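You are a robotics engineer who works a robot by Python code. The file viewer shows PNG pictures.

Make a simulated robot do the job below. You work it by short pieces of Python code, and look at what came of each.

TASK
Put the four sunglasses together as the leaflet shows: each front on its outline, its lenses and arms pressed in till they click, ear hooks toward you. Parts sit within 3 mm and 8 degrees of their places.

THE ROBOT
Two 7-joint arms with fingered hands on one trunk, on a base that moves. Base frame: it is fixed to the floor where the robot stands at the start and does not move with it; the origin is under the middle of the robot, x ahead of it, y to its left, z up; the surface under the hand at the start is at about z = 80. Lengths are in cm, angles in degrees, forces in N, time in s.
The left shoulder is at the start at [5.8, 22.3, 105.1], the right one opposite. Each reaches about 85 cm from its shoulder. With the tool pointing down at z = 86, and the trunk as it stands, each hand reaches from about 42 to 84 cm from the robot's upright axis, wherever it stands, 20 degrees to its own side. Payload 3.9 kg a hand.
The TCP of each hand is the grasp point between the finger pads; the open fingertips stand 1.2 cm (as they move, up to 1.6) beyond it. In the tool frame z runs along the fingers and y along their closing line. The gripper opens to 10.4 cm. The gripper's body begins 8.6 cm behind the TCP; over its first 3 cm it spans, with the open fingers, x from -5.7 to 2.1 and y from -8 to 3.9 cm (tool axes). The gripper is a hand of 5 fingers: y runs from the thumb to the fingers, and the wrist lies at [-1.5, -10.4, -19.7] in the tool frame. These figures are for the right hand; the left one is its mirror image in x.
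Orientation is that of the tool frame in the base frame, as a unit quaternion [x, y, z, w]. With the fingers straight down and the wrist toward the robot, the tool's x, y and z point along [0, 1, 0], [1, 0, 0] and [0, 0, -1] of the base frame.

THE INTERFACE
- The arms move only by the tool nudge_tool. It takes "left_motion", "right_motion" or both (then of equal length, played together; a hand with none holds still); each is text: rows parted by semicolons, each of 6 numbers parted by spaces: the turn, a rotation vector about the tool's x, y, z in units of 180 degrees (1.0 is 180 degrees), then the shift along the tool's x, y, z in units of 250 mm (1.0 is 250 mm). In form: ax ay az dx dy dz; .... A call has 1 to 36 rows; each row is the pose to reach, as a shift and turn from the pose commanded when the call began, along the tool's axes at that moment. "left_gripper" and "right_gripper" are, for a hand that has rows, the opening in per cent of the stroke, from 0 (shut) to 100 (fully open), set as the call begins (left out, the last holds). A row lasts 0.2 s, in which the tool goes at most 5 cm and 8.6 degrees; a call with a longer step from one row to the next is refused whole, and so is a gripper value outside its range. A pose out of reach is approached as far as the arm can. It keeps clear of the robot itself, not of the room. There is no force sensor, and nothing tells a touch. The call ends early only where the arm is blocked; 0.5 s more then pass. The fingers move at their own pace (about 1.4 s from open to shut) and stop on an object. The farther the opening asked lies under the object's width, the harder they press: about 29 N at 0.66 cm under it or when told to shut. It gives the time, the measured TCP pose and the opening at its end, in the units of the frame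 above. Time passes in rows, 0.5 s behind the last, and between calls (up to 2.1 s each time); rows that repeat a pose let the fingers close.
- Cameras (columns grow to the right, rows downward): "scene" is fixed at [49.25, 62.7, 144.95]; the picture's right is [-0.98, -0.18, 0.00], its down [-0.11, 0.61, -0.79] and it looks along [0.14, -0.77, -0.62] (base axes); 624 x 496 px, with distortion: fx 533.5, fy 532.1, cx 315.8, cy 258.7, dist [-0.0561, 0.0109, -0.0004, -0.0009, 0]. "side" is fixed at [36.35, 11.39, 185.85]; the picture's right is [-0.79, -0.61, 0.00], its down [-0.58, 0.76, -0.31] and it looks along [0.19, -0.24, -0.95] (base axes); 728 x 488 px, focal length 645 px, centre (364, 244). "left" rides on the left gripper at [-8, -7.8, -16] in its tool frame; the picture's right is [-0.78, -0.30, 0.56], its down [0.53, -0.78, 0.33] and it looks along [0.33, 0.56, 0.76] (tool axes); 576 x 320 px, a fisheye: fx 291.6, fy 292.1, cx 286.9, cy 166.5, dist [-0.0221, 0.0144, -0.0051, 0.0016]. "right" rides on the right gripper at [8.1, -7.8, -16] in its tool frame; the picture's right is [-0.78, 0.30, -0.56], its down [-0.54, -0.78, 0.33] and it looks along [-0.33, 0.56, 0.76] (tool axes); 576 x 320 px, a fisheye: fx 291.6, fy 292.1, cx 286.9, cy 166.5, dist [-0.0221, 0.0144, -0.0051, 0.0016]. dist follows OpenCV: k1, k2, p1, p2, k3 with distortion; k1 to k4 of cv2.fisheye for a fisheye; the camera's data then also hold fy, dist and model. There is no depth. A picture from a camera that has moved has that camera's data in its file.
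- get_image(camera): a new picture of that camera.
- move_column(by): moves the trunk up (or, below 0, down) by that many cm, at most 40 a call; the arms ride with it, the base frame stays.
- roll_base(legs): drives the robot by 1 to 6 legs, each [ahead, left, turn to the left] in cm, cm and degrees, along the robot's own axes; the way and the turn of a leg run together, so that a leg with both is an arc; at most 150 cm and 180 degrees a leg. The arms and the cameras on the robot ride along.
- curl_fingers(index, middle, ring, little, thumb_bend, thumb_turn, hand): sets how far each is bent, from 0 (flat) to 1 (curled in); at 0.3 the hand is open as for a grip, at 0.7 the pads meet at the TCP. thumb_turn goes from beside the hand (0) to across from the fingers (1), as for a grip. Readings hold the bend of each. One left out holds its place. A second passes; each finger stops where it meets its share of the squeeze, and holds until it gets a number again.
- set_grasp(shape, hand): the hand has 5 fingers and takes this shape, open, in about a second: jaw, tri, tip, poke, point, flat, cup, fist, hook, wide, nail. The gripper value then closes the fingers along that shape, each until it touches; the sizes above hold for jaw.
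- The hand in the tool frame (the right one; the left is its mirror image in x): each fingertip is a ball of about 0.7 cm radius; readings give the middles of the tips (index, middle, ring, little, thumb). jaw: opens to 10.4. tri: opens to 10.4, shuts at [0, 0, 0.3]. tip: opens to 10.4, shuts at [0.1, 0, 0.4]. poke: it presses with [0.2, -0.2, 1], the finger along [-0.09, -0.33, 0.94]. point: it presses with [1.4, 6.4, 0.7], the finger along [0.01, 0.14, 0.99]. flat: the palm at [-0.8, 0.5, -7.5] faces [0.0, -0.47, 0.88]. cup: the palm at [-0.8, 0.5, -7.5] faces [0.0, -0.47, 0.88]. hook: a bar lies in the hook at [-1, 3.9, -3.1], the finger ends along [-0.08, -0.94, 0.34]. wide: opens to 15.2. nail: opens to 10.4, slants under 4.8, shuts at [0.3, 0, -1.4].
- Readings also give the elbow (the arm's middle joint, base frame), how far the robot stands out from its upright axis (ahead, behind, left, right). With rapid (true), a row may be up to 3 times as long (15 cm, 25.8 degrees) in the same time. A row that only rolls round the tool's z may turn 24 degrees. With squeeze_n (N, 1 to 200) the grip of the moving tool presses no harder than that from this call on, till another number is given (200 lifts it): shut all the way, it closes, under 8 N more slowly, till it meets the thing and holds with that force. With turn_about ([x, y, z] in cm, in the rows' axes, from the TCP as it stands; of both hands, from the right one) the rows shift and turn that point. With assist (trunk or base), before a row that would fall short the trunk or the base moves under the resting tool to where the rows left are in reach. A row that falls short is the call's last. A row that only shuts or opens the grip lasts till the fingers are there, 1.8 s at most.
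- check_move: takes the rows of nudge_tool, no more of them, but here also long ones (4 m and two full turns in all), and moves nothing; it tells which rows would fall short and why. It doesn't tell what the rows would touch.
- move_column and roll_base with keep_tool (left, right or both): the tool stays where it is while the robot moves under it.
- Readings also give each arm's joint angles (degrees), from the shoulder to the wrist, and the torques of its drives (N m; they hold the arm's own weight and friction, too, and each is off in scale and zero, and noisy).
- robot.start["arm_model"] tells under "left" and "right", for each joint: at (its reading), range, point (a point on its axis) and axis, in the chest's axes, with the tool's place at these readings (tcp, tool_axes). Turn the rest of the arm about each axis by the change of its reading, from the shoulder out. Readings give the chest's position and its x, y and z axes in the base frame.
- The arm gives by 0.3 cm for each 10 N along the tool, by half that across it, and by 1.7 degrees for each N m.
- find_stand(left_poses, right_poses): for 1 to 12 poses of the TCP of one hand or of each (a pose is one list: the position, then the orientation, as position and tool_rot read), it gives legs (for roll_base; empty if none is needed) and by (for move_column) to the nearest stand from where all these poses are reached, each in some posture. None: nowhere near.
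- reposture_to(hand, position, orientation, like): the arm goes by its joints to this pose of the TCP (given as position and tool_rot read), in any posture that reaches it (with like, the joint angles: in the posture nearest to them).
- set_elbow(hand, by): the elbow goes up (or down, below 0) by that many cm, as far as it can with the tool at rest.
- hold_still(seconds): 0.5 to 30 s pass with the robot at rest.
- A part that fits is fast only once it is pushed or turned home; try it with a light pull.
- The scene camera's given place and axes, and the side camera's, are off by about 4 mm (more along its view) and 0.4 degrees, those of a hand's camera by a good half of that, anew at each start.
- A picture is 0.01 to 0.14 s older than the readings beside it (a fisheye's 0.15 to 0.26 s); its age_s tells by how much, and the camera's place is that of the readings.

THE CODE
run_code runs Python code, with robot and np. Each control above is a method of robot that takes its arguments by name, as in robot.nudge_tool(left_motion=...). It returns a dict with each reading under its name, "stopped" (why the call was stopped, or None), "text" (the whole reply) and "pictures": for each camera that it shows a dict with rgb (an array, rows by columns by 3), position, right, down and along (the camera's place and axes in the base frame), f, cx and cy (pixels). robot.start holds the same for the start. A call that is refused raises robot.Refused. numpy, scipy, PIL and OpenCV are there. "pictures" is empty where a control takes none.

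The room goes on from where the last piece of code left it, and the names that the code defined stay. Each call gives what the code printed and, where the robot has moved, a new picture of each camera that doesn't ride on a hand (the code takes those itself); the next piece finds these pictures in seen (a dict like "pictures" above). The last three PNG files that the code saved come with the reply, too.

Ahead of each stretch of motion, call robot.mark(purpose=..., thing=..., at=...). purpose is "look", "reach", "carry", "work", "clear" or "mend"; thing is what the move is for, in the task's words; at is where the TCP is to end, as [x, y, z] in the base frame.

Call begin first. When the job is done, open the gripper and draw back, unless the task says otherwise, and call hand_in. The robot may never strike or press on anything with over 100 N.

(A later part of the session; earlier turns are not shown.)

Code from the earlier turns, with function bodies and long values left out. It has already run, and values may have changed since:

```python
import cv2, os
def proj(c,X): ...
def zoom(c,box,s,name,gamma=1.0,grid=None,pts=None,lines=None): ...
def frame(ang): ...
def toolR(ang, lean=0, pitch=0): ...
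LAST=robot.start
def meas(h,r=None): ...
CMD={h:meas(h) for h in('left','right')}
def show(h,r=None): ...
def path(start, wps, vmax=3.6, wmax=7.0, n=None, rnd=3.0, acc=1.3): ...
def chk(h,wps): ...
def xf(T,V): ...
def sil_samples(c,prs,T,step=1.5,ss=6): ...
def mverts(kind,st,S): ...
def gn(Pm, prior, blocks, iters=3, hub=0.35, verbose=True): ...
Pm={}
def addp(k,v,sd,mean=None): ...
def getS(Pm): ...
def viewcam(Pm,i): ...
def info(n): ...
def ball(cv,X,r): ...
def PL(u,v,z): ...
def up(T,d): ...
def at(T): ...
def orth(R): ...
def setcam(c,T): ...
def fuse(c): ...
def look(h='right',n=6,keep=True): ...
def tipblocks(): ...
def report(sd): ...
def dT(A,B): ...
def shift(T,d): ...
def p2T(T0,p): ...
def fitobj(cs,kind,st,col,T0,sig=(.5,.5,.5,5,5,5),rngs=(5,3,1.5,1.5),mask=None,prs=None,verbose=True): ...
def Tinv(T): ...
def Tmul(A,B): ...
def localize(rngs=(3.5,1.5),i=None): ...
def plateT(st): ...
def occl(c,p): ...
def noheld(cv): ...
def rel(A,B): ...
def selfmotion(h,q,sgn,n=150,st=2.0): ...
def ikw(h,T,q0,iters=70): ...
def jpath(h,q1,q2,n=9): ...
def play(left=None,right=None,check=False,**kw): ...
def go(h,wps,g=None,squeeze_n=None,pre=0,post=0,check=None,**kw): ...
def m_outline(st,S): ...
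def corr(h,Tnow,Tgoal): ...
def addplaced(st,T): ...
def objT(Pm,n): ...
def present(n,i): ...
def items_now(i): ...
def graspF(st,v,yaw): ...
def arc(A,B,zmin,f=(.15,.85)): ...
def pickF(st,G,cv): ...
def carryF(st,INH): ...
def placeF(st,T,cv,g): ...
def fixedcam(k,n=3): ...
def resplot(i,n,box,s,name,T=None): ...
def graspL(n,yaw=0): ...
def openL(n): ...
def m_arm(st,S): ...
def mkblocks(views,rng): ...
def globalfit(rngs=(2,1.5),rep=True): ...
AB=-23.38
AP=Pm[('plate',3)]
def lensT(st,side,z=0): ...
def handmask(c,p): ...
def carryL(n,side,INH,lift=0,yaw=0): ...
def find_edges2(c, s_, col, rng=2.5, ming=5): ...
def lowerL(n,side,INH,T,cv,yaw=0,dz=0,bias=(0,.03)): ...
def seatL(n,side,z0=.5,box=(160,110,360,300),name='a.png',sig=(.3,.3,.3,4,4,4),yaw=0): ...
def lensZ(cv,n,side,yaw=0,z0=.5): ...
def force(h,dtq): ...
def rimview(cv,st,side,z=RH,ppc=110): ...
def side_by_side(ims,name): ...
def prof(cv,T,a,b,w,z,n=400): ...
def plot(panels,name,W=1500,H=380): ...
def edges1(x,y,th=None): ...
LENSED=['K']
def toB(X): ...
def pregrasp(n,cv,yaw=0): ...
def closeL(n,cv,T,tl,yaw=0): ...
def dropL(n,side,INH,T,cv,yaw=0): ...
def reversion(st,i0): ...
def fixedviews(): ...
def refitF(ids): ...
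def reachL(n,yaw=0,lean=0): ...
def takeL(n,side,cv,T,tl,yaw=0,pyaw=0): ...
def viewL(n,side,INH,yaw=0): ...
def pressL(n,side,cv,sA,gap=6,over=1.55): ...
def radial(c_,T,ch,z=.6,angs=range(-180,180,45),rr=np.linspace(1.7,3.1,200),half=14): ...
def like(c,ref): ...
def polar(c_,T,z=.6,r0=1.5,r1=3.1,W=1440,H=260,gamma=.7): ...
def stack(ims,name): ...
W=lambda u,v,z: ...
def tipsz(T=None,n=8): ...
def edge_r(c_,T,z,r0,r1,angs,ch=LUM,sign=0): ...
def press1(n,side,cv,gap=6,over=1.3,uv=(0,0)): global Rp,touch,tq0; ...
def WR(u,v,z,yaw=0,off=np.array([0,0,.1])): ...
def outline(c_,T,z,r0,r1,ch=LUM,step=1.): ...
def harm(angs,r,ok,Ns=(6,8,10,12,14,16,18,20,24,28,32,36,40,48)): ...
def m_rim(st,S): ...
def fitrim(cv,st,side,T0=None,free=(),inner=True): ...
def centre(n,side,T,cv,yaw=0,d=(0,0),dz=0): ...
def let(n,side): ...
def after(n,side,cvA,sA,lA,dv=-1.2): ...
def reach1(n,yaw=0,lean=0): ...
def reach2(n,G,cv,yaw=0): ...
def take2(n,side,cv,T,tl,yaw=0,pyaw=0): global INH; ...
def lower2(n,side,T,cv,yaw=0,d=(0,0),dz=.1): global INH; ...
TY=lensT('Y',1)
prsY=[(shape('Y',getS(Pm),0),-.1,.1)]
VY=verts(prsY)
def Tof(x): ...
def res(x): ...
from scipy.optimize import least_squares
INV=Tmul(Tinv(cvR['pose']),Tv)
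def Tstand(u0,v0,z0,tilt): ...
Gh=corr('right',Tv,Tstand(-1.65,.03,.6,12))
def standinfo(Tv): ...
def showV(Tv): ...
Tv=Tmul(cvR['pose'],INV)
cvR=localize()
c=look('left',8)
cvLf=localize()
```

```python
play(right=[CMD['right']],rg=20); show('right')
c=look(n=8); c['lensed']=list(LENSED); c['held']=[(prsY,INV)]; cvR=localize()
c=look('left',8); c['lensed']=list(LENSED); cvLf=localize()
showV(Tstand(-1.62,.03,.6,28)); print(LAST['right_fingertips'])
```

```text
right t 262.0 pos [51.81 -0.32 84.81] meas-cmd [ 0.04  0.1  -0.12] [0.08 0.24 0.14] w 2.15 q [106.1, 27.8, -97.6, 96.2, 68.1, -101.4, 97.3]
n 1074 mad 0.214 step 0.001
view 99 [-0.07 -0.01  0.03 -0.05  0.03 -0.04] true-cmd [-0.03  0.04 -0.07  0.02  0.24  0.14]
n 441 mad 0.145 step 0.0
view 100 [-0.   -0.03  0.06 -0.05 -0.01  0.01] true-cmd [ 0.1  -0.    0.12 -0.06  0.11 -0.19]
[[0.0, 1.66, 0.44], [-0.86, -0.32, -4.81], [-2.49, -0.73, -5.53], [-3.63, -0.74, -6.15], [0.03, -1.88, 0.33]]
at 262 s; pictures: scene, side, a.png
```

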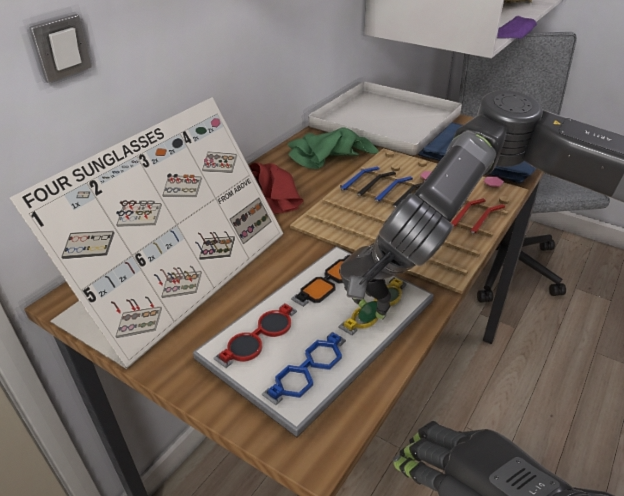

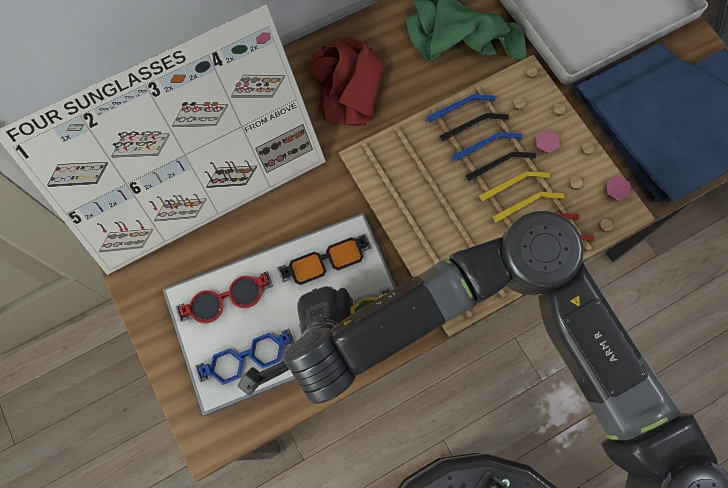

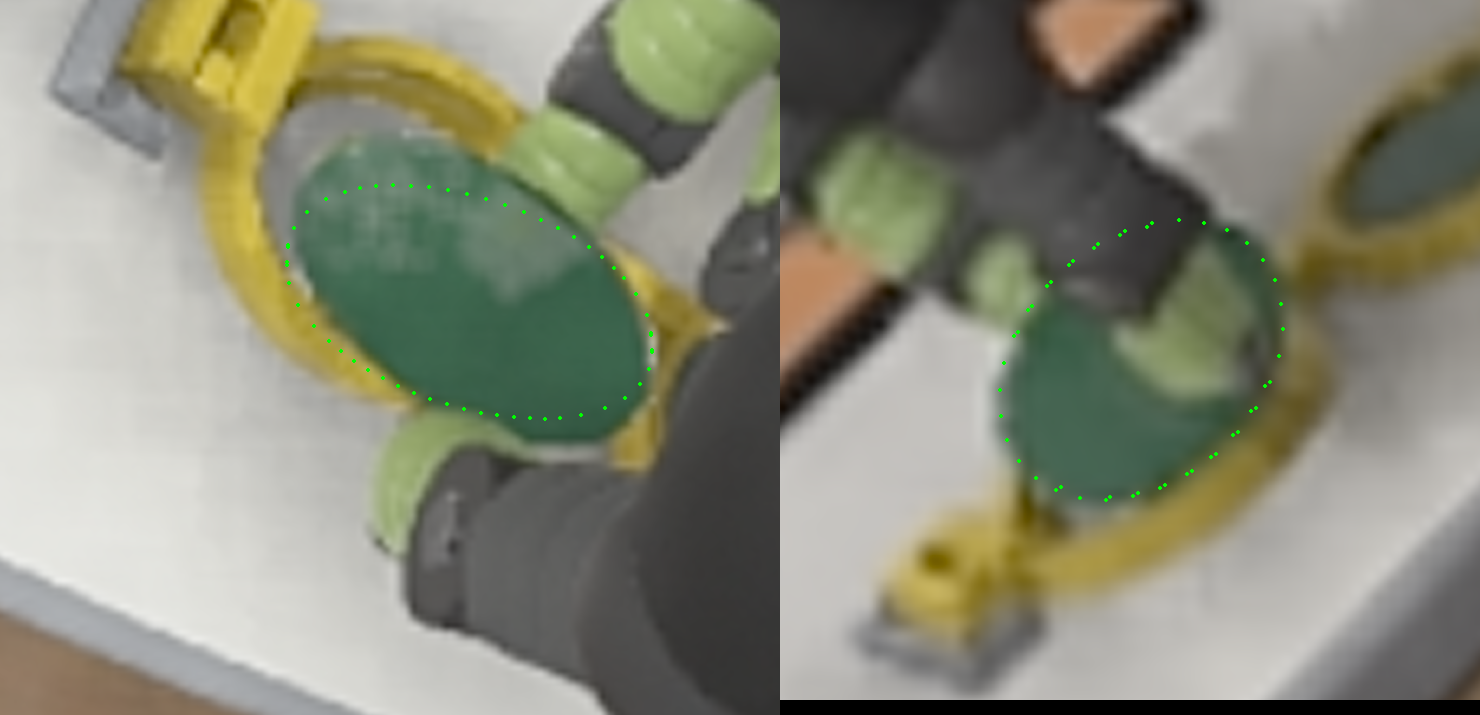

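```python
tp=xf(cvR['pose'],cvR['tips']); print(np.round((tp[[0,4]]-TY[0])@TY[1],2))
p=proj(cvLf,Tstand(-1.62,.03,.6,28)[0]); o=np.array([int(p[0]-25),int(p[1]-25)])
ptsR=np.array([(292,205),(303,165),(335,138),(385,128),(440,138),(495,163),(550,197),(600,240),(635,290),(650,345),(642,400),(612,435),(565,443),(510,433),(400,388),(350,340),(312,285),(295,240)])/6.5+[200,170]-.5
ptsL=(np.array([(1000,400),(1005,445),(1035,485),(1080,503),(1130,497),(1180,472),(1230,432),(1270,380),(1286,320),(1277,262),(1245,228),(1015,340)])-[780,0])/14+o-.5
def res(x):
    out=[]
    for c_,pts,w in((cvR,ptsR,1),(cvLf,ptsL,.6)):
        h=cv2.convexHull((proj(c_,xf(Tof(x),VY))).astype(np.float32)); out+=[w*cv2.pointPolygonTest(h,(float(a),float(b)),True) for a,b in pts]
    return np.array(out)
r=least_squares(res,[-.8,0,1.9,0,35,-15],x_scale=[.1,.1,.1,3,3,3],jac=lambda x:np.array([(res(x+d)-res(x-d))/(2*d.sum()) for d in np.diag([.01,.01,.01,.3,.3,.3])]).T)
print(np.round(r.x,2),np.round(r.fun,2),np.round(np.sqrt(np.diag(np.linalg.inv(r.jac.T@r.jac)))*.3,2)); Tv2=Tof(r.x); standinfo(Tv2)
Vw=(xf(Tv2,VY)-TY[0])@TY[1]; i=np.argsort(Vw[:,2])[:8]; print(np.round(Vw[i],2)); print('index in lens frame',np.round((tp[0]-Tv2[0])@Tv2[1],2))
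showV(Tv2)
```

```text
[[ 0.39 -0.08  2.35]
 [-3.1   0.27  2.89]]
[ -0.79   0.03   1.86  13.83  28.85 -21.5 ] [ 0.09 -0.33 -0.2  -0.23  0.04  0.38  0.21 -0.22 -0.29  0.17  0.15 -0.41
  0.08  0.61 -0.6  -0.11  0.13  0.17  0.24  0.31  0.4   0.34  0.36  0.41
  0.27 -0.01 -0.11 -0.26 -0.24  0.13] [0.02 0.03 0.04 1.41 0.65 0.88]
foot [-1.51 -0.08  0.51] centre [-0.79  0.03  1.86] normal [-0.815  0.321  0.483] major [ 0.249  0.946 -0.209]
[[-1.23  0.75  0.43]
 [-1.39  0.34  0.44]
 [-1.06  1.13  0.47]
 [-1.51 -0.08  0.51]
 [-1.4   0.81  0.52]
 [-1.55  0.4   0.54]
 [-0.88  1.46  0.56]
 [-1.22  1.19  0.56]]
index in lens frame [ 1.02  0.09 -0.76]
at 262 s; pictures: a.png
```

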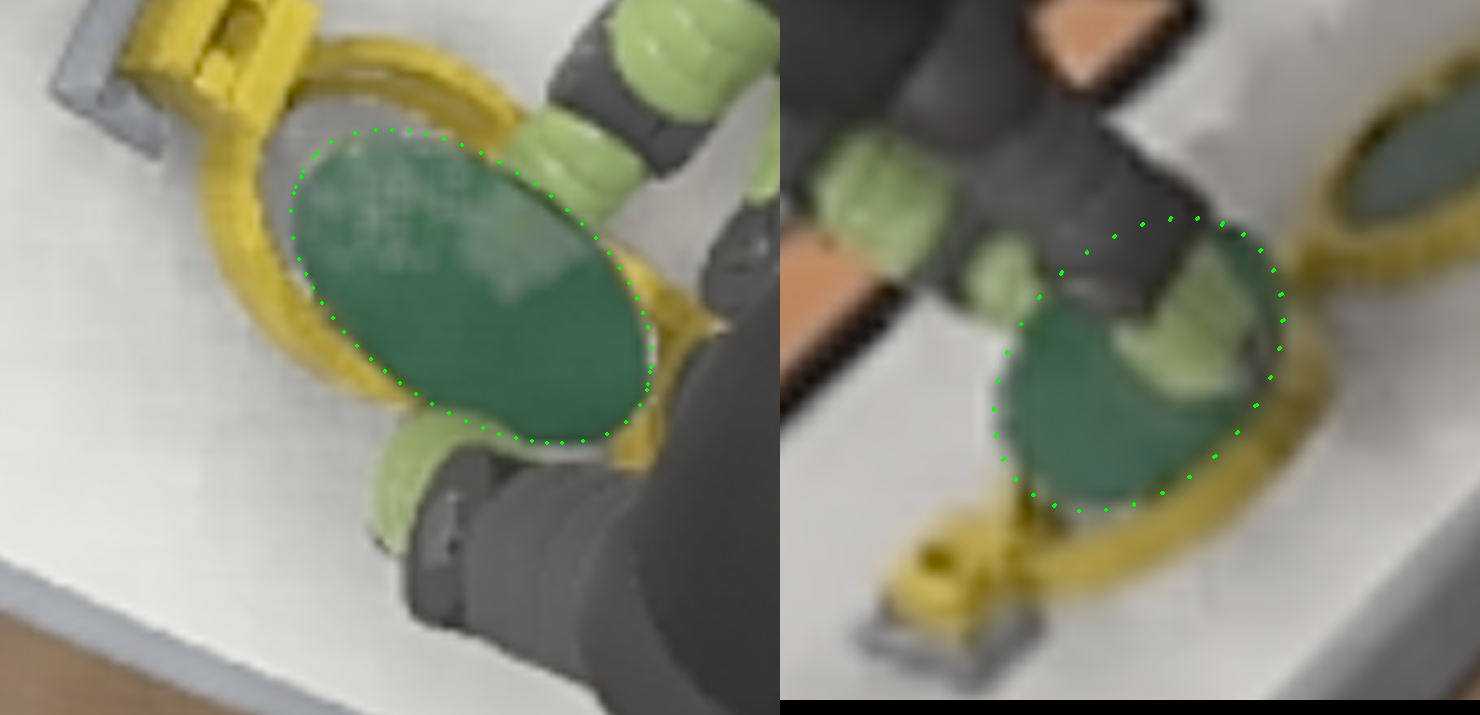

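```python
C0=CMD['right']; F=lambda u,v,z:shift(C0,frame(AP)@np.array([u,v,z]))
go('right',[F(.75,.12,-.3),F(2.0,.2,-.35)],vmax=.45,acc=.25,rnd=.3)
c=look(n=10); c['lensed']=list(LENSED); cvR=localize()
c=look('left',8); c['lensed']=list(LENSED); cvLf=localize(); sA=fixedcam('scene',8)
showV((xf(TY,np.array([0,.03,.5])),TY[1])); side_by_side([rimview(cvR,'Y',1),rimview(sA,'Y',1)],'b.png')
```

```text
right t 263.7 pos [53.54 -1.31 84.6 ] meas-cmd [-0.06 -0.05  0.02] [0.08 0.24 0.14] w 2.15 q [105.4, 27.7, -97.8, 92.3, 67.0, -99.6, 94.0]
n 1192 mad 0.275 step 0.003
view 101 [-0.    0.2  -0.12 -0.04  0.   -0.04] true-cmd [-0.07  0.11 -0.13  0.02  0.18  0.11]
n 454 mad 0.15 step 0.0
view 102 [-0.   -0.03  0.05 -0.06 -0.01  0.02] true-cmd [ 0.1  -0.01  0.11 -0.07  0.11 -0.19]
at 264 s; pictures: scene, side, a.png, b.png
```

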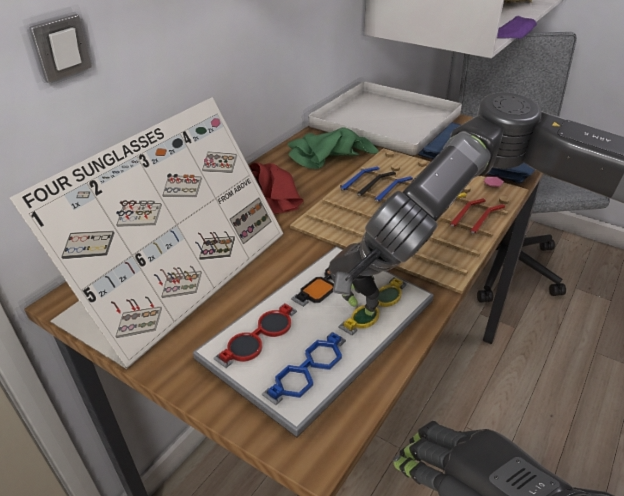

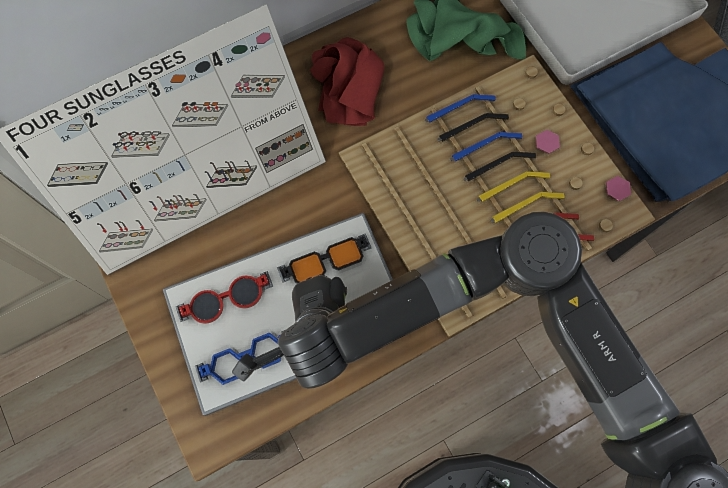

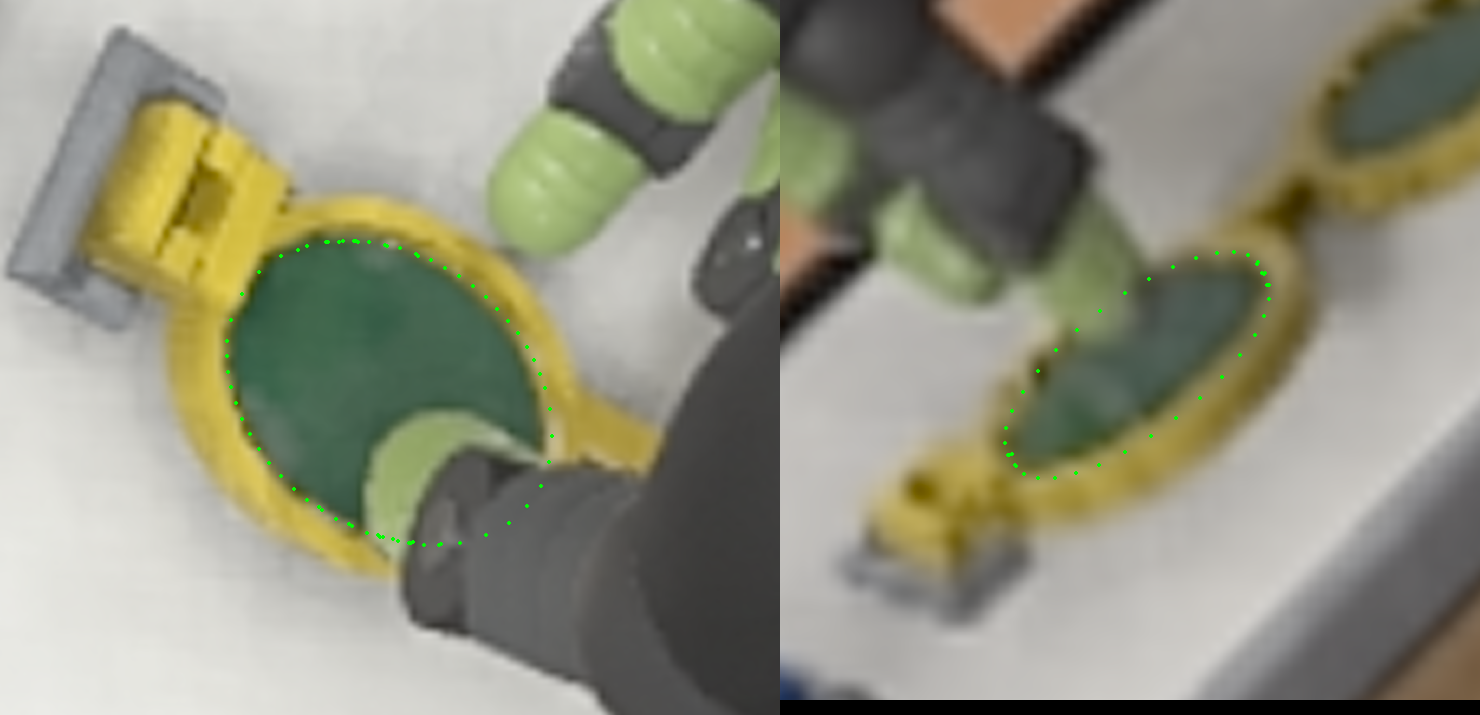

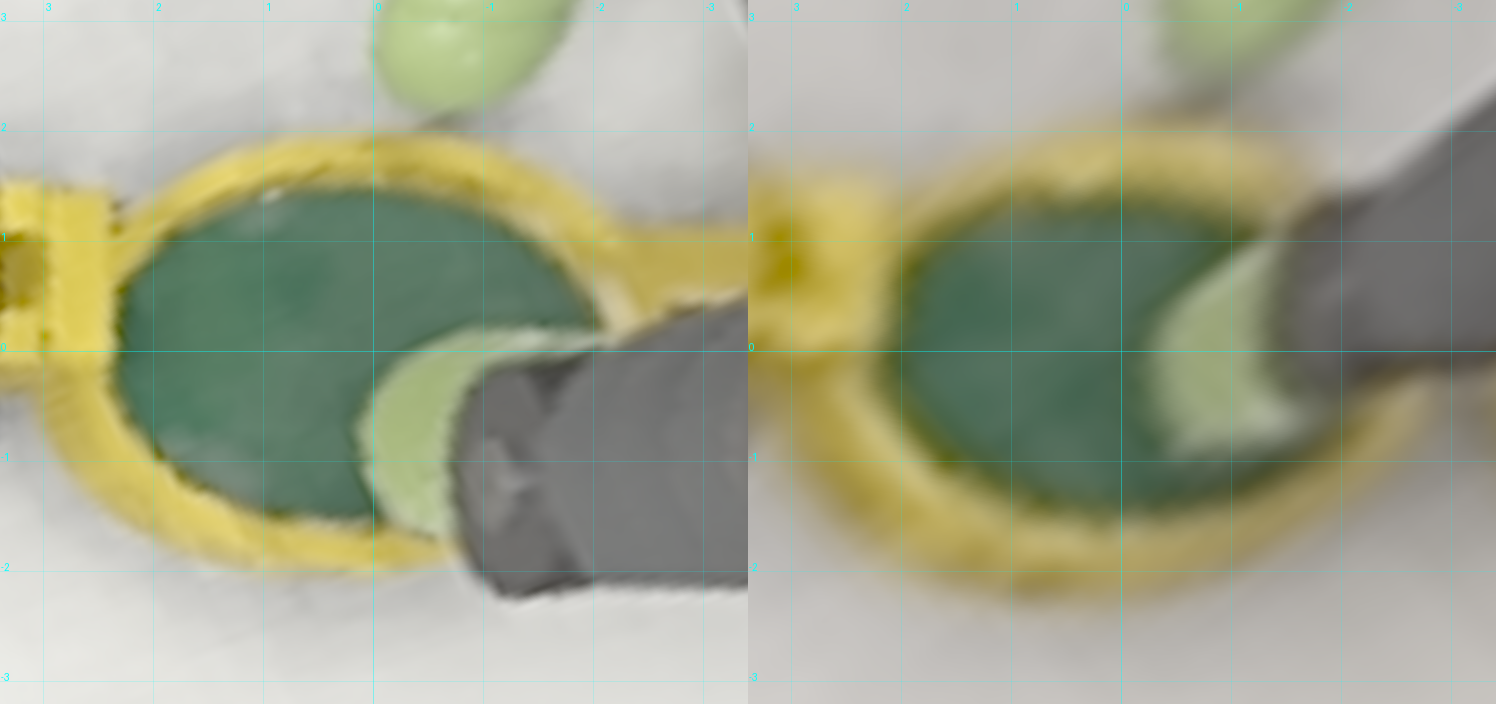

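```python
cvA=cvR; lA=cvLf
Rp=toolR(AP,5,.8); touch=xf(TY,np.array([.05,.03,1.65]))+np.array([.05,-.05,.1])
robot.mark(purpose='work',thing='green lens',at=at((touch,0)))
p=path(CMD['right'],[(touch+[0,0,.8],Rp)],vmax=.6,acc=.3,wmax=3)
print(len(p)); play(right=p,rg=5,squeeze_n=200,check=True); tq0=np.array(LAST['right_joint torques'])
print(np.round((xf(meas('right'),np.array(LAST['right_fingertips']))[[0,4]]-TY[0])@TY[1],2))
go('right',[(touch+[0,0,-1.25],Rp)],vmax=.5,acc=.4)
print('force',force('right',np.array(LAST['right_joint torques'])-tq0))
cvP=tipsz(TY); print('tcp z',cvP['pose'][0][2]-TY[0][2])
side_by_side([rimview(cvA,'Y',1),rimview(cvP,'Y',1)],'b.png')
```

```text
6
[[ 0.59  0.27  2.24]
 [-0.56  0.07  2.35]]
right t 267.2 pos [52.85 -1.2  83.41] meas-cmd [ 0.05 -0.04  1.04] [-0.27 -1.   -0.27] w 0.52 q [104.3, 32.8, -100.3, 105.1, 55.1, -94.6, 102.1]
force [ 4.3 -5.6 21.9]
n 1096 mad 0.297 step 0.002
view 103 [-0.16  0.1   0.08  0.1   0.14  0.11] true-cmd [-0.09 -0.01  1.05 -0.15 -0.93 -0.17]
tips [[0.77, -0.02, 1.19], [-0.36, -0.54, 6.39], [-0.85, -2.04, 7.35], [-1.03, -3.15, 8.16], [-0.5, -0.05, 1.46]] read [1.11 1.38]
tcp z 1.5486106956635837
at 267 s; pictures: scene, side, b.png
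```

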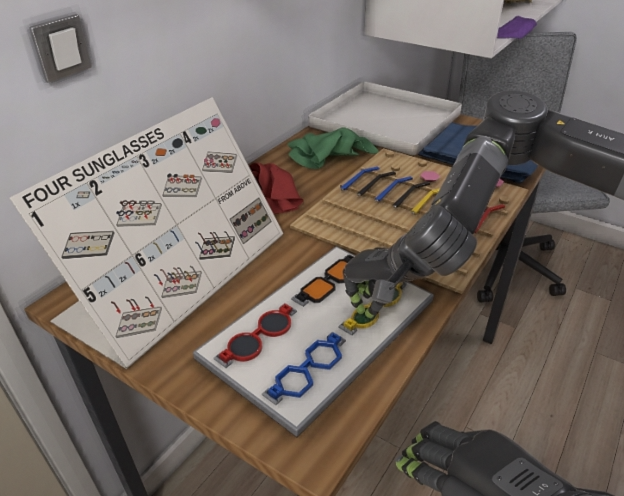

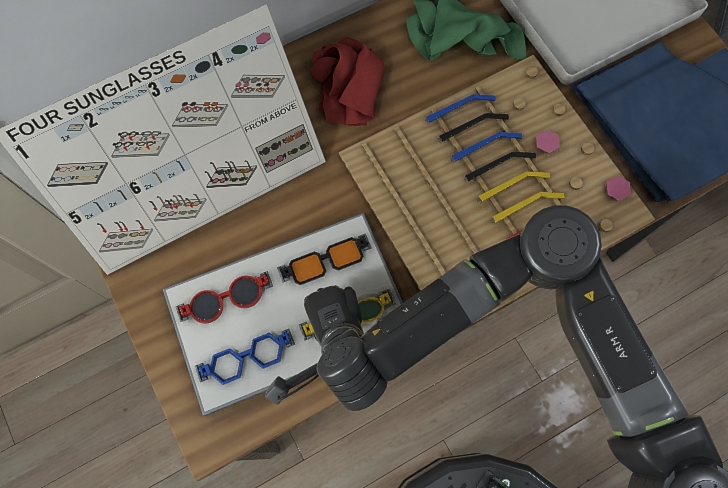

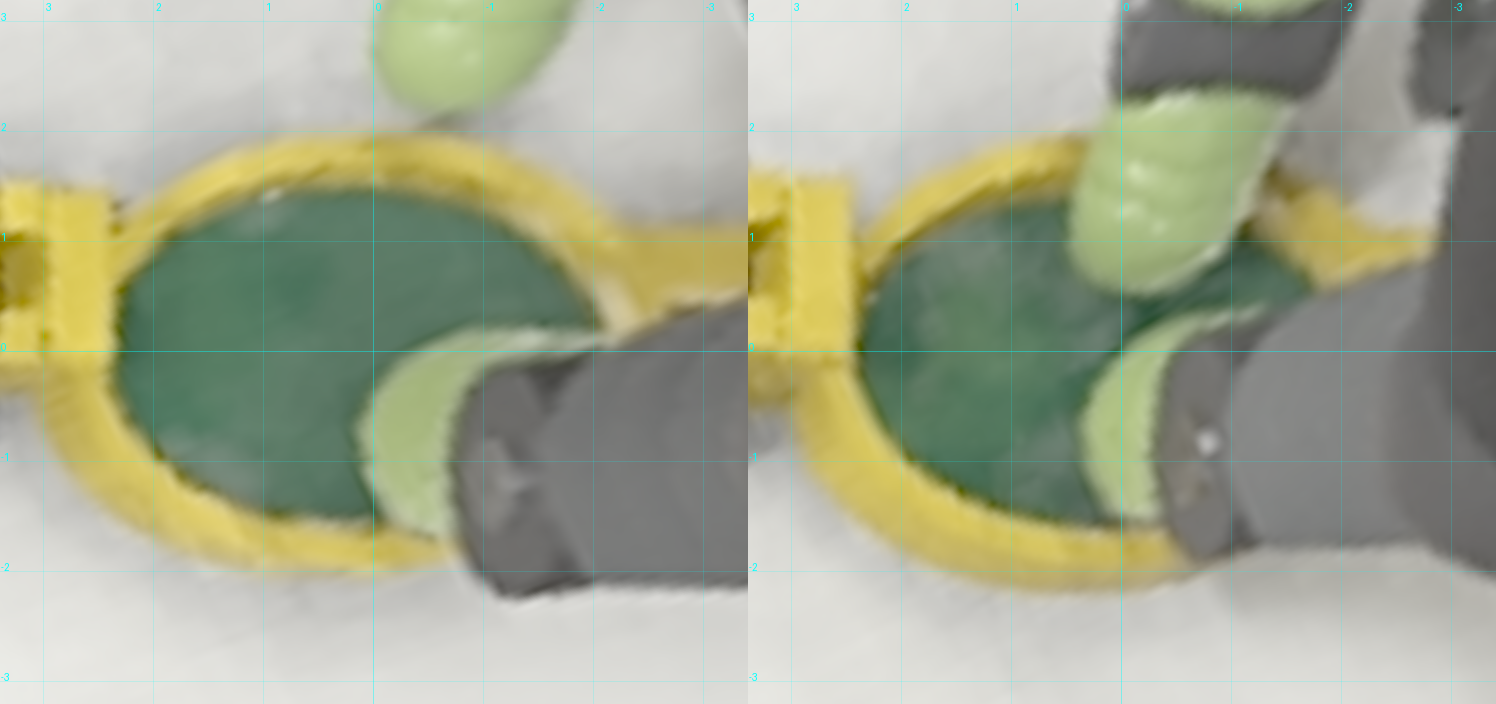

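```python
tp=xf(cvP['pose'],cvP['tips']); imx=zoom(cvP,(220,170,330,270),6,None,.7,pts=np.r_[ball(cvP,tp[0],.7),ball(cvP,tp[4],.7)])
cvB,sB,lB=after('g2',1,cvA,sA,lA)
print(LAST['right_fingertips'])
tp=xf(cvB['pose'],cvB['tips']); side_by_side([imx,zoom(cvB,(220,170,330,270),6,None,.7,pts=np.r_[ball(cvB,tp[0],.7),ball(cvB,tp[4],.7)])],'b.png')
p=proj(lB,objT(Pm,'FY')[0]); zoom(lB,(p[0]-50,p[1]-40,p[0]+50,p[1]+40),11,'c.png',.7)
```

```text
right t 268.8 pos [52.18 -2.21 87.09] meas-cmd [-0.01 -0.01 -0.03] [-0.06  0.04 -0.06] w 0.41 q [108.8, 35.1, -98.5, 107.3, 60.0, -96.9, 99.4]
n 1106 mad 0.24 step 0.002
view 104 [ 0.01  0.09 -0.09 -0.04  0.04 -0.02] true-cmd [-0.    0.03 -0.12 -0.21  0.01 -0.03]
[[-1.918, -1.566, 1.478], [-2.303, -1.95, -1.63, 1.446]]
[[-2.439, -1.734, 1.822], [-1.622, 1.846, 2.279]]
[[-3.04, -2.255, -1.438, 1.694], [-2.743, -1.95, -1.181, 1.774]]
[[-1.534, 1.406, 1.614, 1.918], [-1.878, -1.566, 1.398, 1.614]]
[[0.07, 0.99, 0.4], [-0.91, -0.47, -4.73], [-2.48, -0.69, -5.5], [-3.62, -0.83, -6.15], [0.03, -1.13, 0.3]]
at 269 s; pictures: scene, side, a.png, b.png, c.png
```

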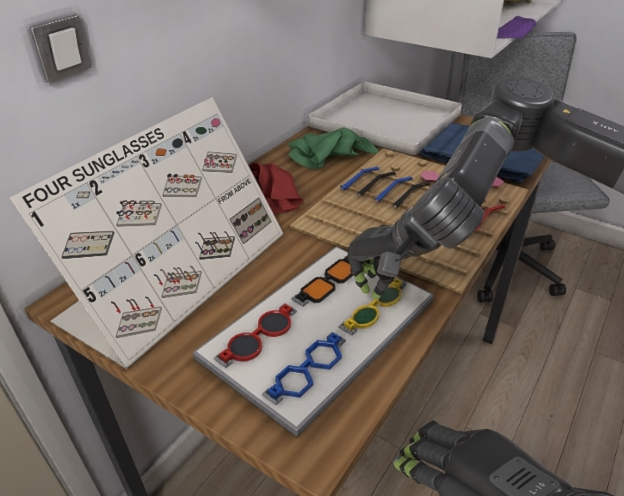

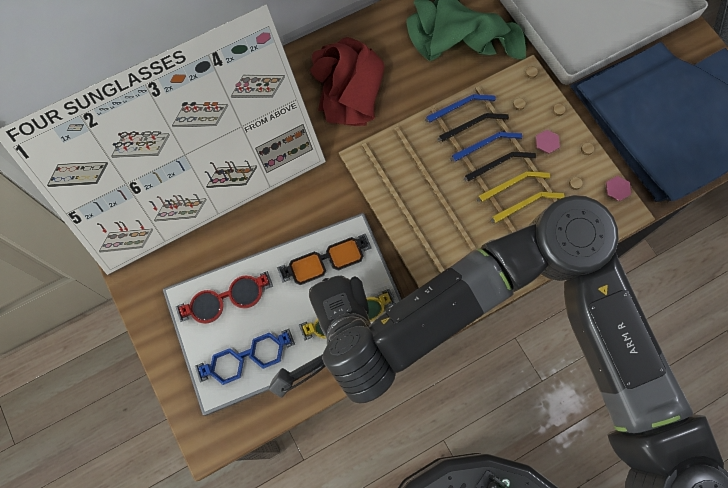

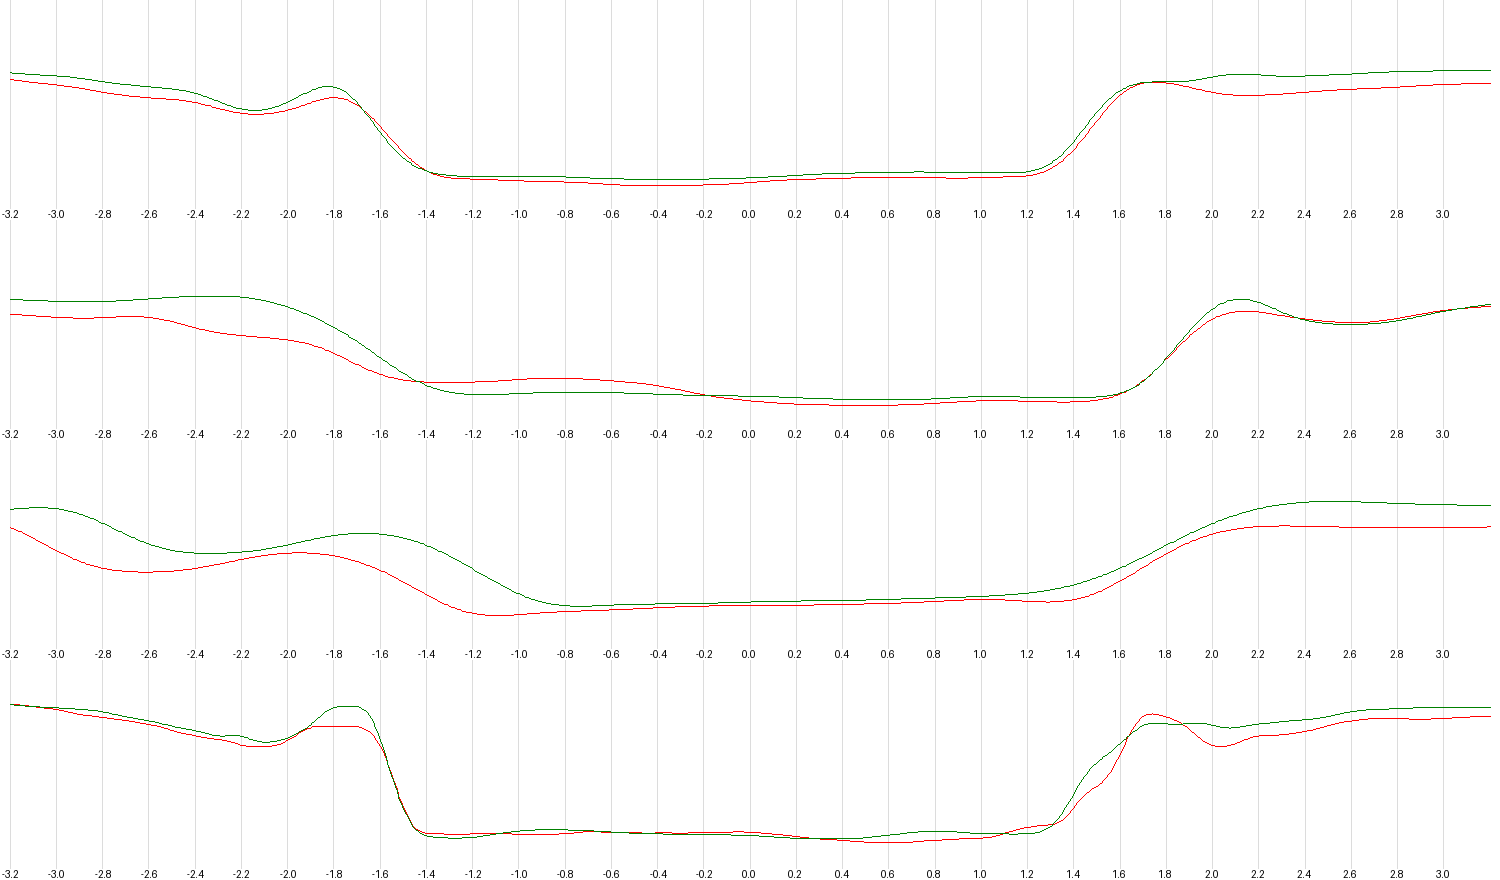

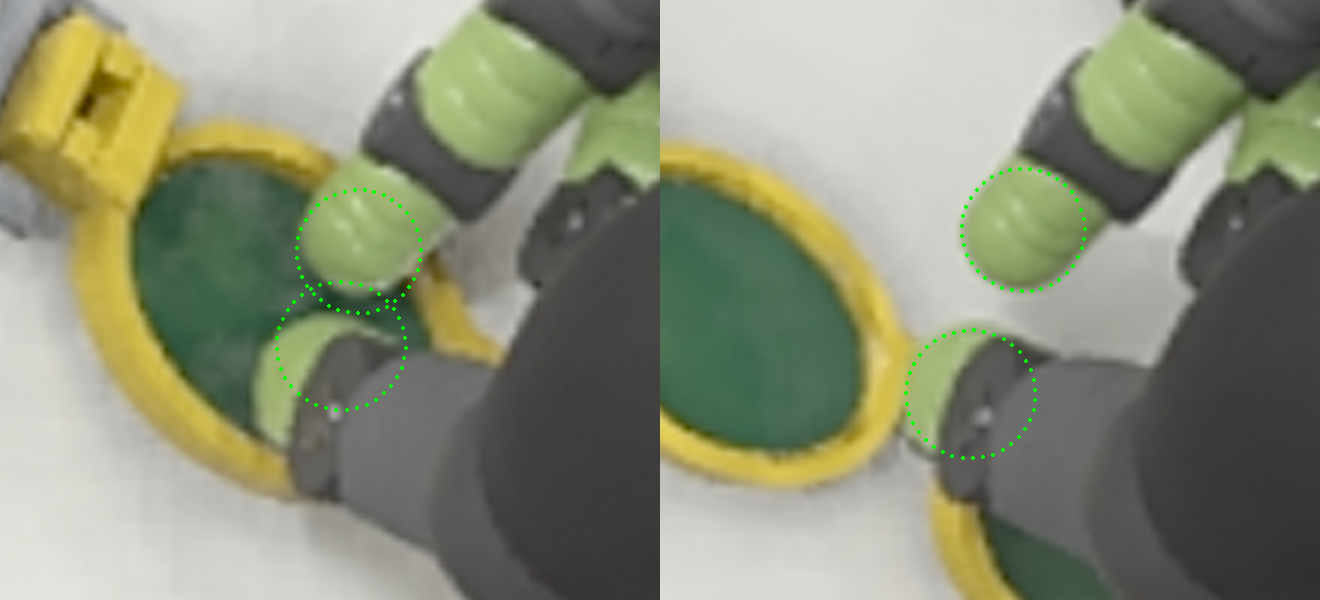

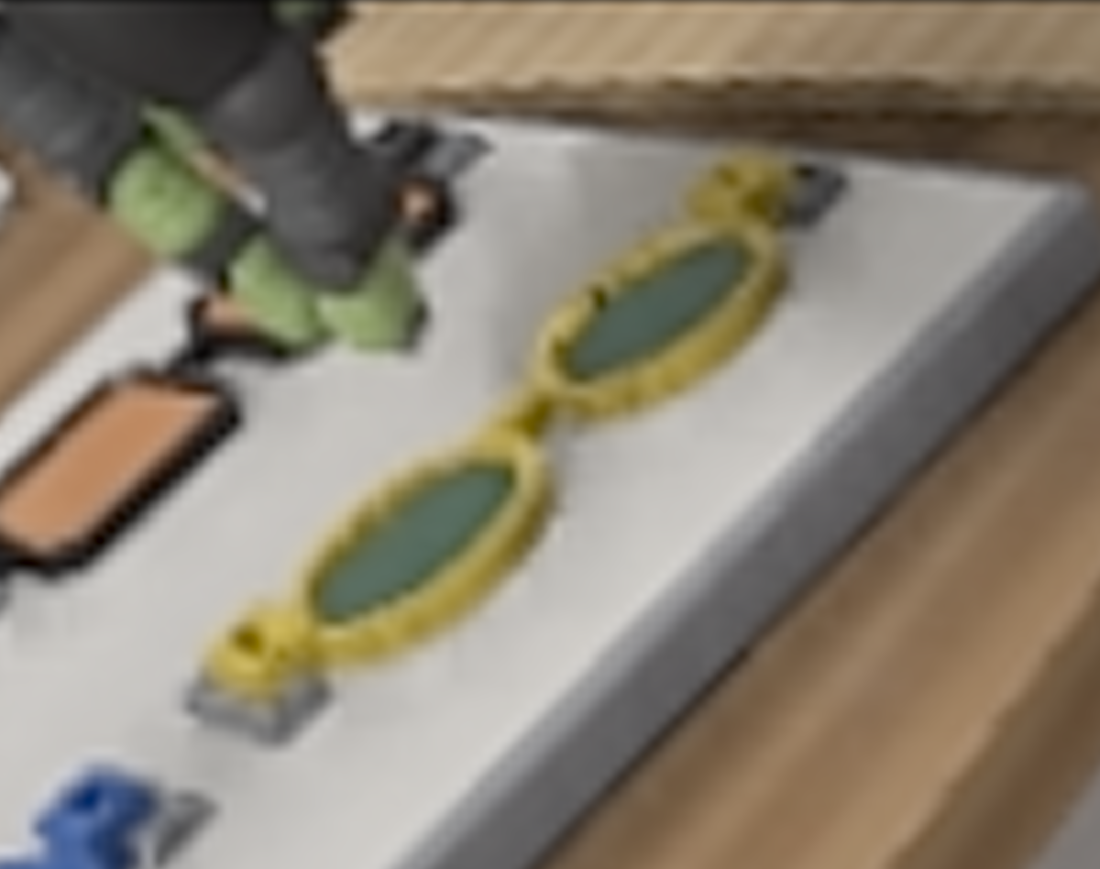

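```python
def width(c_,T,ch,half=.25,lo=.25):
    d=(T[0]-c_['position'])@T[1]; d=d[:2]/np.linalg.norm(d[:2]); x=np.linspace(-3,3,600)
    y=prof(c_,T,-3*d,3*d,half,.6,600)@ch; base=np.median(y[abs(x)<.7]); out=[]
    for sg in(-1,1):
        m=(sg*x>.9); xs=x[m][::sg]; ys=y[m][::sg]; top=ys[abs(ys-base).argmax()] if False else ys[np.argmax(abs(ys-base)*(abs(xs)<2.9))]
        k=np.argmax(abs(ys-base)>lo*abs(top-base)); out.append(xs[k])
    return np.round(out+[out[1]-out[0]],2)
c=look('left',12); c['lensed']=list(LENSED); lB=localize(); sB=fixedcam('scene',12)
R_=np.array([1.,0,0])
for sd_ in(1,-1): print(sd_,'left',width(lB,lensT('Y',sd_),R_),'scene',width(sB,lensT('Y',sd_),R_),'right',width(cvB,lensT('Y',sd_),R_))
print('g2 before: left',width(lA,lensT('Y',1),R_),'scene',width(sA,lensT('Y',1),R_))
x=np.linspace(-3.2,3.2,800)
plot([(x,[prof(lB,lensT('Y',s),(-3.2,0),(3.2,0),.3,.6,800)@R_ for s in(1,-1)]+[prof(lA,lensT('Y',1),(-3.2,0),(3.2,0),.3,.6,800)@R_]),(x,[prof(sB,lensT('Y',s),(-3.2,.3),(3.2,.3),.3,.6,800)@R_ for s in(1,-1)]+[prof(sA,lensT('Y',1),(-3.2,.3),(3.2,.3),.3,.6,800)@R_])],'a.png',H=350)
```

```text
n 485 mad 0.16 step 0.0
view 105 [-0.02 -0.03  0.04 -0.05 -0.02  0.04] true-cmd [ 0.08 -0.01  0.17 -0.06  0.1  -0.17]
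1 left [-1.52  1.2   2.71] scene [-1.91  1.64  3.55] right [-1.89  1.62  3.51]
-1 left [-1.6   1.02  2.61] scene [-1.96  1.68  3.64] right [-2.13  0.96  3.09]
g2 before: left [-1.57  0.91  2.47] scene [-1.88  0.91  2.78]
at 269 s; pictures: a.png
```

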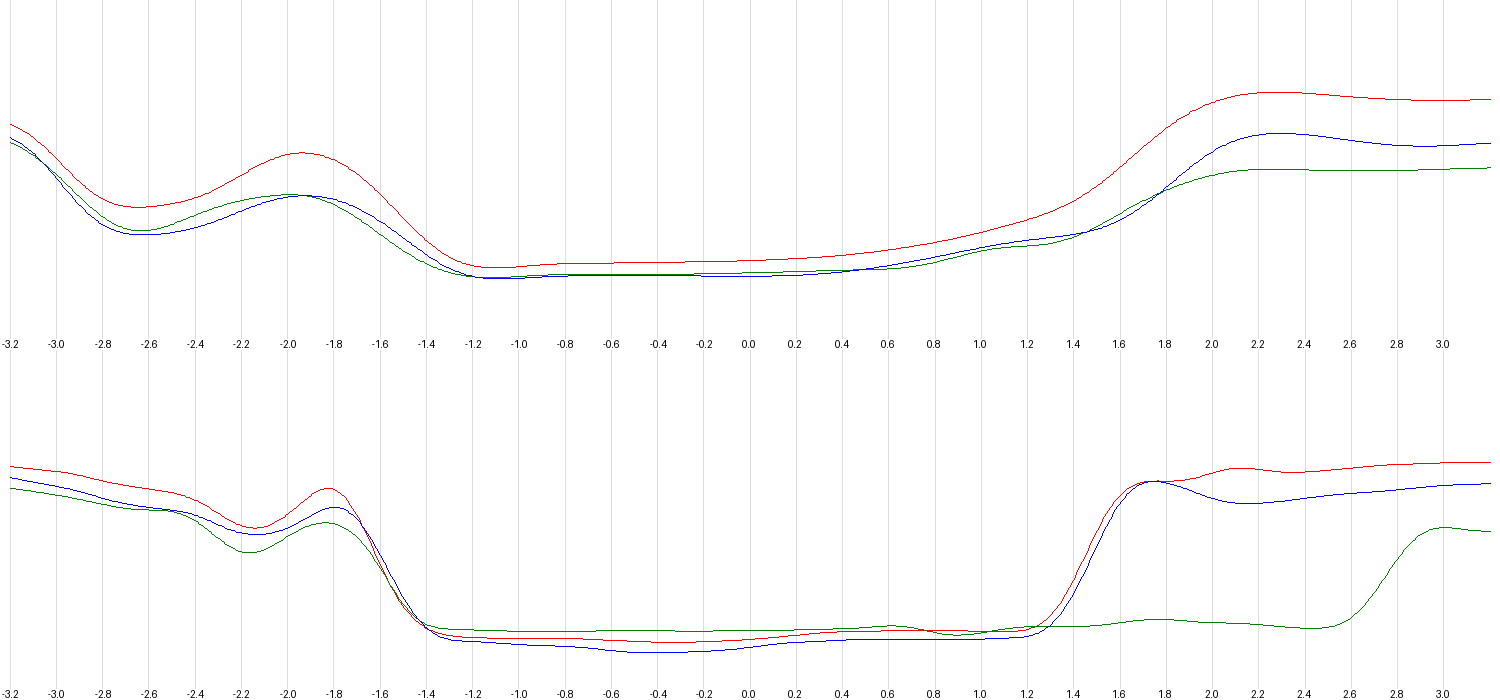

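```python
for n in('p1','p2'):
  for yw in(0,60):
    G=(graspL(n,yw)[0],toolR(AB+yw,0,2.3)); print(n,yw,chk('right',arc(CMD['right'],up(G,2),87.5)+[G]).split('\n')[0][:200])
    for sd_ in(1,-1):
      for py in(0,60):
        H=(lensT('B',sd_,1.6)[0],toolR(AP+py,0,2.3))
        try: print('    ',sd_,py,chk('right',[up(G,2),G,up(G,4),up(H,3),H,up(H,-1.2)]).split('\n')[0][:160])
        except Exception as e: print('    ',sd_,py,str(e)[:100])
```

```text
p1 0 every row is in reach
     1 0 every row is in reach
     1 60 every row is in reach
     -1 0 every row is in reach
     -1 60 every row is in reach
p1 60 every row is in reach
     1 0 every row is in reach
     1 60 every row is in reach
     -1 0 every row is in reach
     -1 60 every row is in reach
p2 0 every row is in reach
     1 0 every row is in reach
     1 60 every row is in reach
     -1 0 every row is in reach
     -1 60 every row is in reach
p2 60 every row is in reach
     1 0 every row is in reach
     1 60 every row is in reach
     -1 0 every row is in reach
     -1 60 every row is in reach
at 269 s; pictures: scene, side
```

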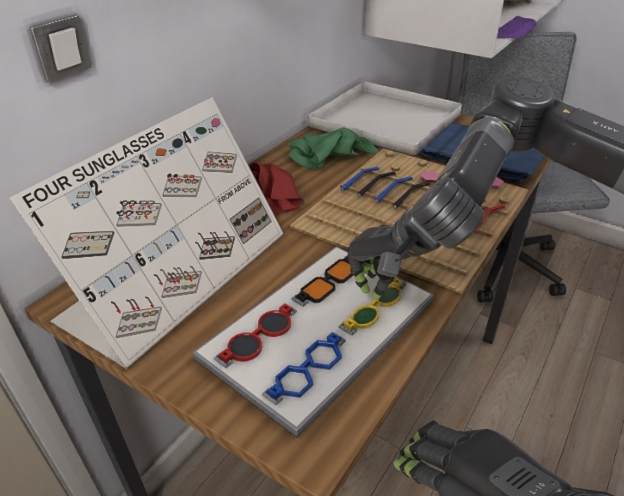

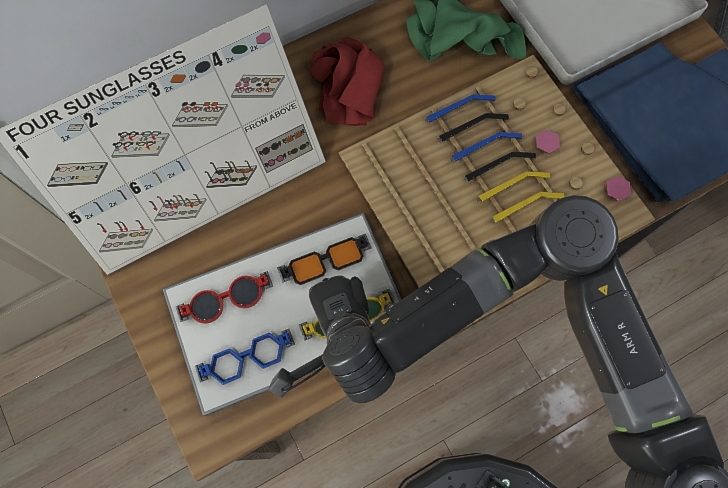

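```python
def graspL(n,yaw=0):
    T=objT(Pm,n); return (T[0]+[0,0,.22]+frame(AB+yaw)@np.array([.06,0,0]),toolR(AB+yaw,0,2.3))
G,cv=reach1('p1',0,0)
sB=fixedcam('scene',12); c=look('left',12); c['lensed']=list(LENSED); lB=localize(); dB=fixedcam('side',12)
for sd_ in(1,-1): print(sd_,'left',width(lB,lensT('Y',sd_),R_),'scene',width(sB,lensT('Y',sd_),R_))
x=np.linspace(-3.2,3.2,800)
plot([(x,[prof(lB,lensT('Y',s),(-3.2,0),(3.2,0),.3,.6,800)@R_ for s in(1,-1)]),(x,[prof(sB,lensT('Y',s),(-3.2,.3),(3.2,.3),.3,.6,800)@R_ for s in(1,-1)]),(x,[prof(sB,lensT('Y',s),(-3.2,1.2),(3.2,-1.2),.3,.6,800)@R_ for s in(1,-1)])],'b.png',H=300)
side_by_side([rimview(sB,'Y',1),rimview(sB,'Y',-1)],'c.png')
cv,T,tl=reach2('p1',G,cv)
```

```text
right t 273.5 pos [ 42.37 -50.77  84.12] meas-cmd [-0.03  0.02 -0.07] [-0.21 -0.14 -0.04] w 4.88 q [103.0, 96.6, -94.8, 86.1, 78.9, -50.1, 17.1]
n 1682 mad 0.245 step 0.003
view 106 [-0.1  -0.09 -0.08 -0.03 -0.14 -0.14] true-cmd [-0.14 -0.1  -0.11 -0.24 -0.25 -0.21]
fronts {'R': [0.02, -0.05, -0.13], 'K': [-0.06, -0.04, -0.05], 'B': [0.04, -0.05, -0.1], 'Y': [-0.02, 0.01, -0.5]}
n 499 mad 0.147 step 0.0
view 109 [-0.02 -0.06  0.03 -0.01 -0.01 -0.  ] true-cmd [ 0.03 -0.2   0.17  0.    0.1  -0.17]
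1 left [-1.48  1.21  2.68] scene [-1.9   1.64  3.54]
-1 left [-1.5   1.3   2.79] scene [-1.9   1.74  3.64]
right t 274.7 pos [ 42.6  -50.63  82.21] meas-cmd [0.06 0.07 0.01] [ 0.21 -0.36 -0.08] w 4.91 q [101.1, 95.8, -96.7, 85.0, 80.2, -46.4, 16.6]
n 1693 mad 0.291 step 0.005
view 110 [-0.    0.07  0.04 -0.07 -0.07  0.05] true-cmd [-0.01  0.06  0.05  0.11 -0.46  0.09]
fit [ 0.01  0.01 -0.   -0.03  0.02 -0.7 ] sd [0.01 0.01 0.01 0.1  0.1  0.34] n 154 mad 0.18
tips from lens [[3.43, 0.13, -0.02], [-3.21, 0.11, -0.25]]
at 275 s; pictures: scene, side, b.png, c.png, a.png
```

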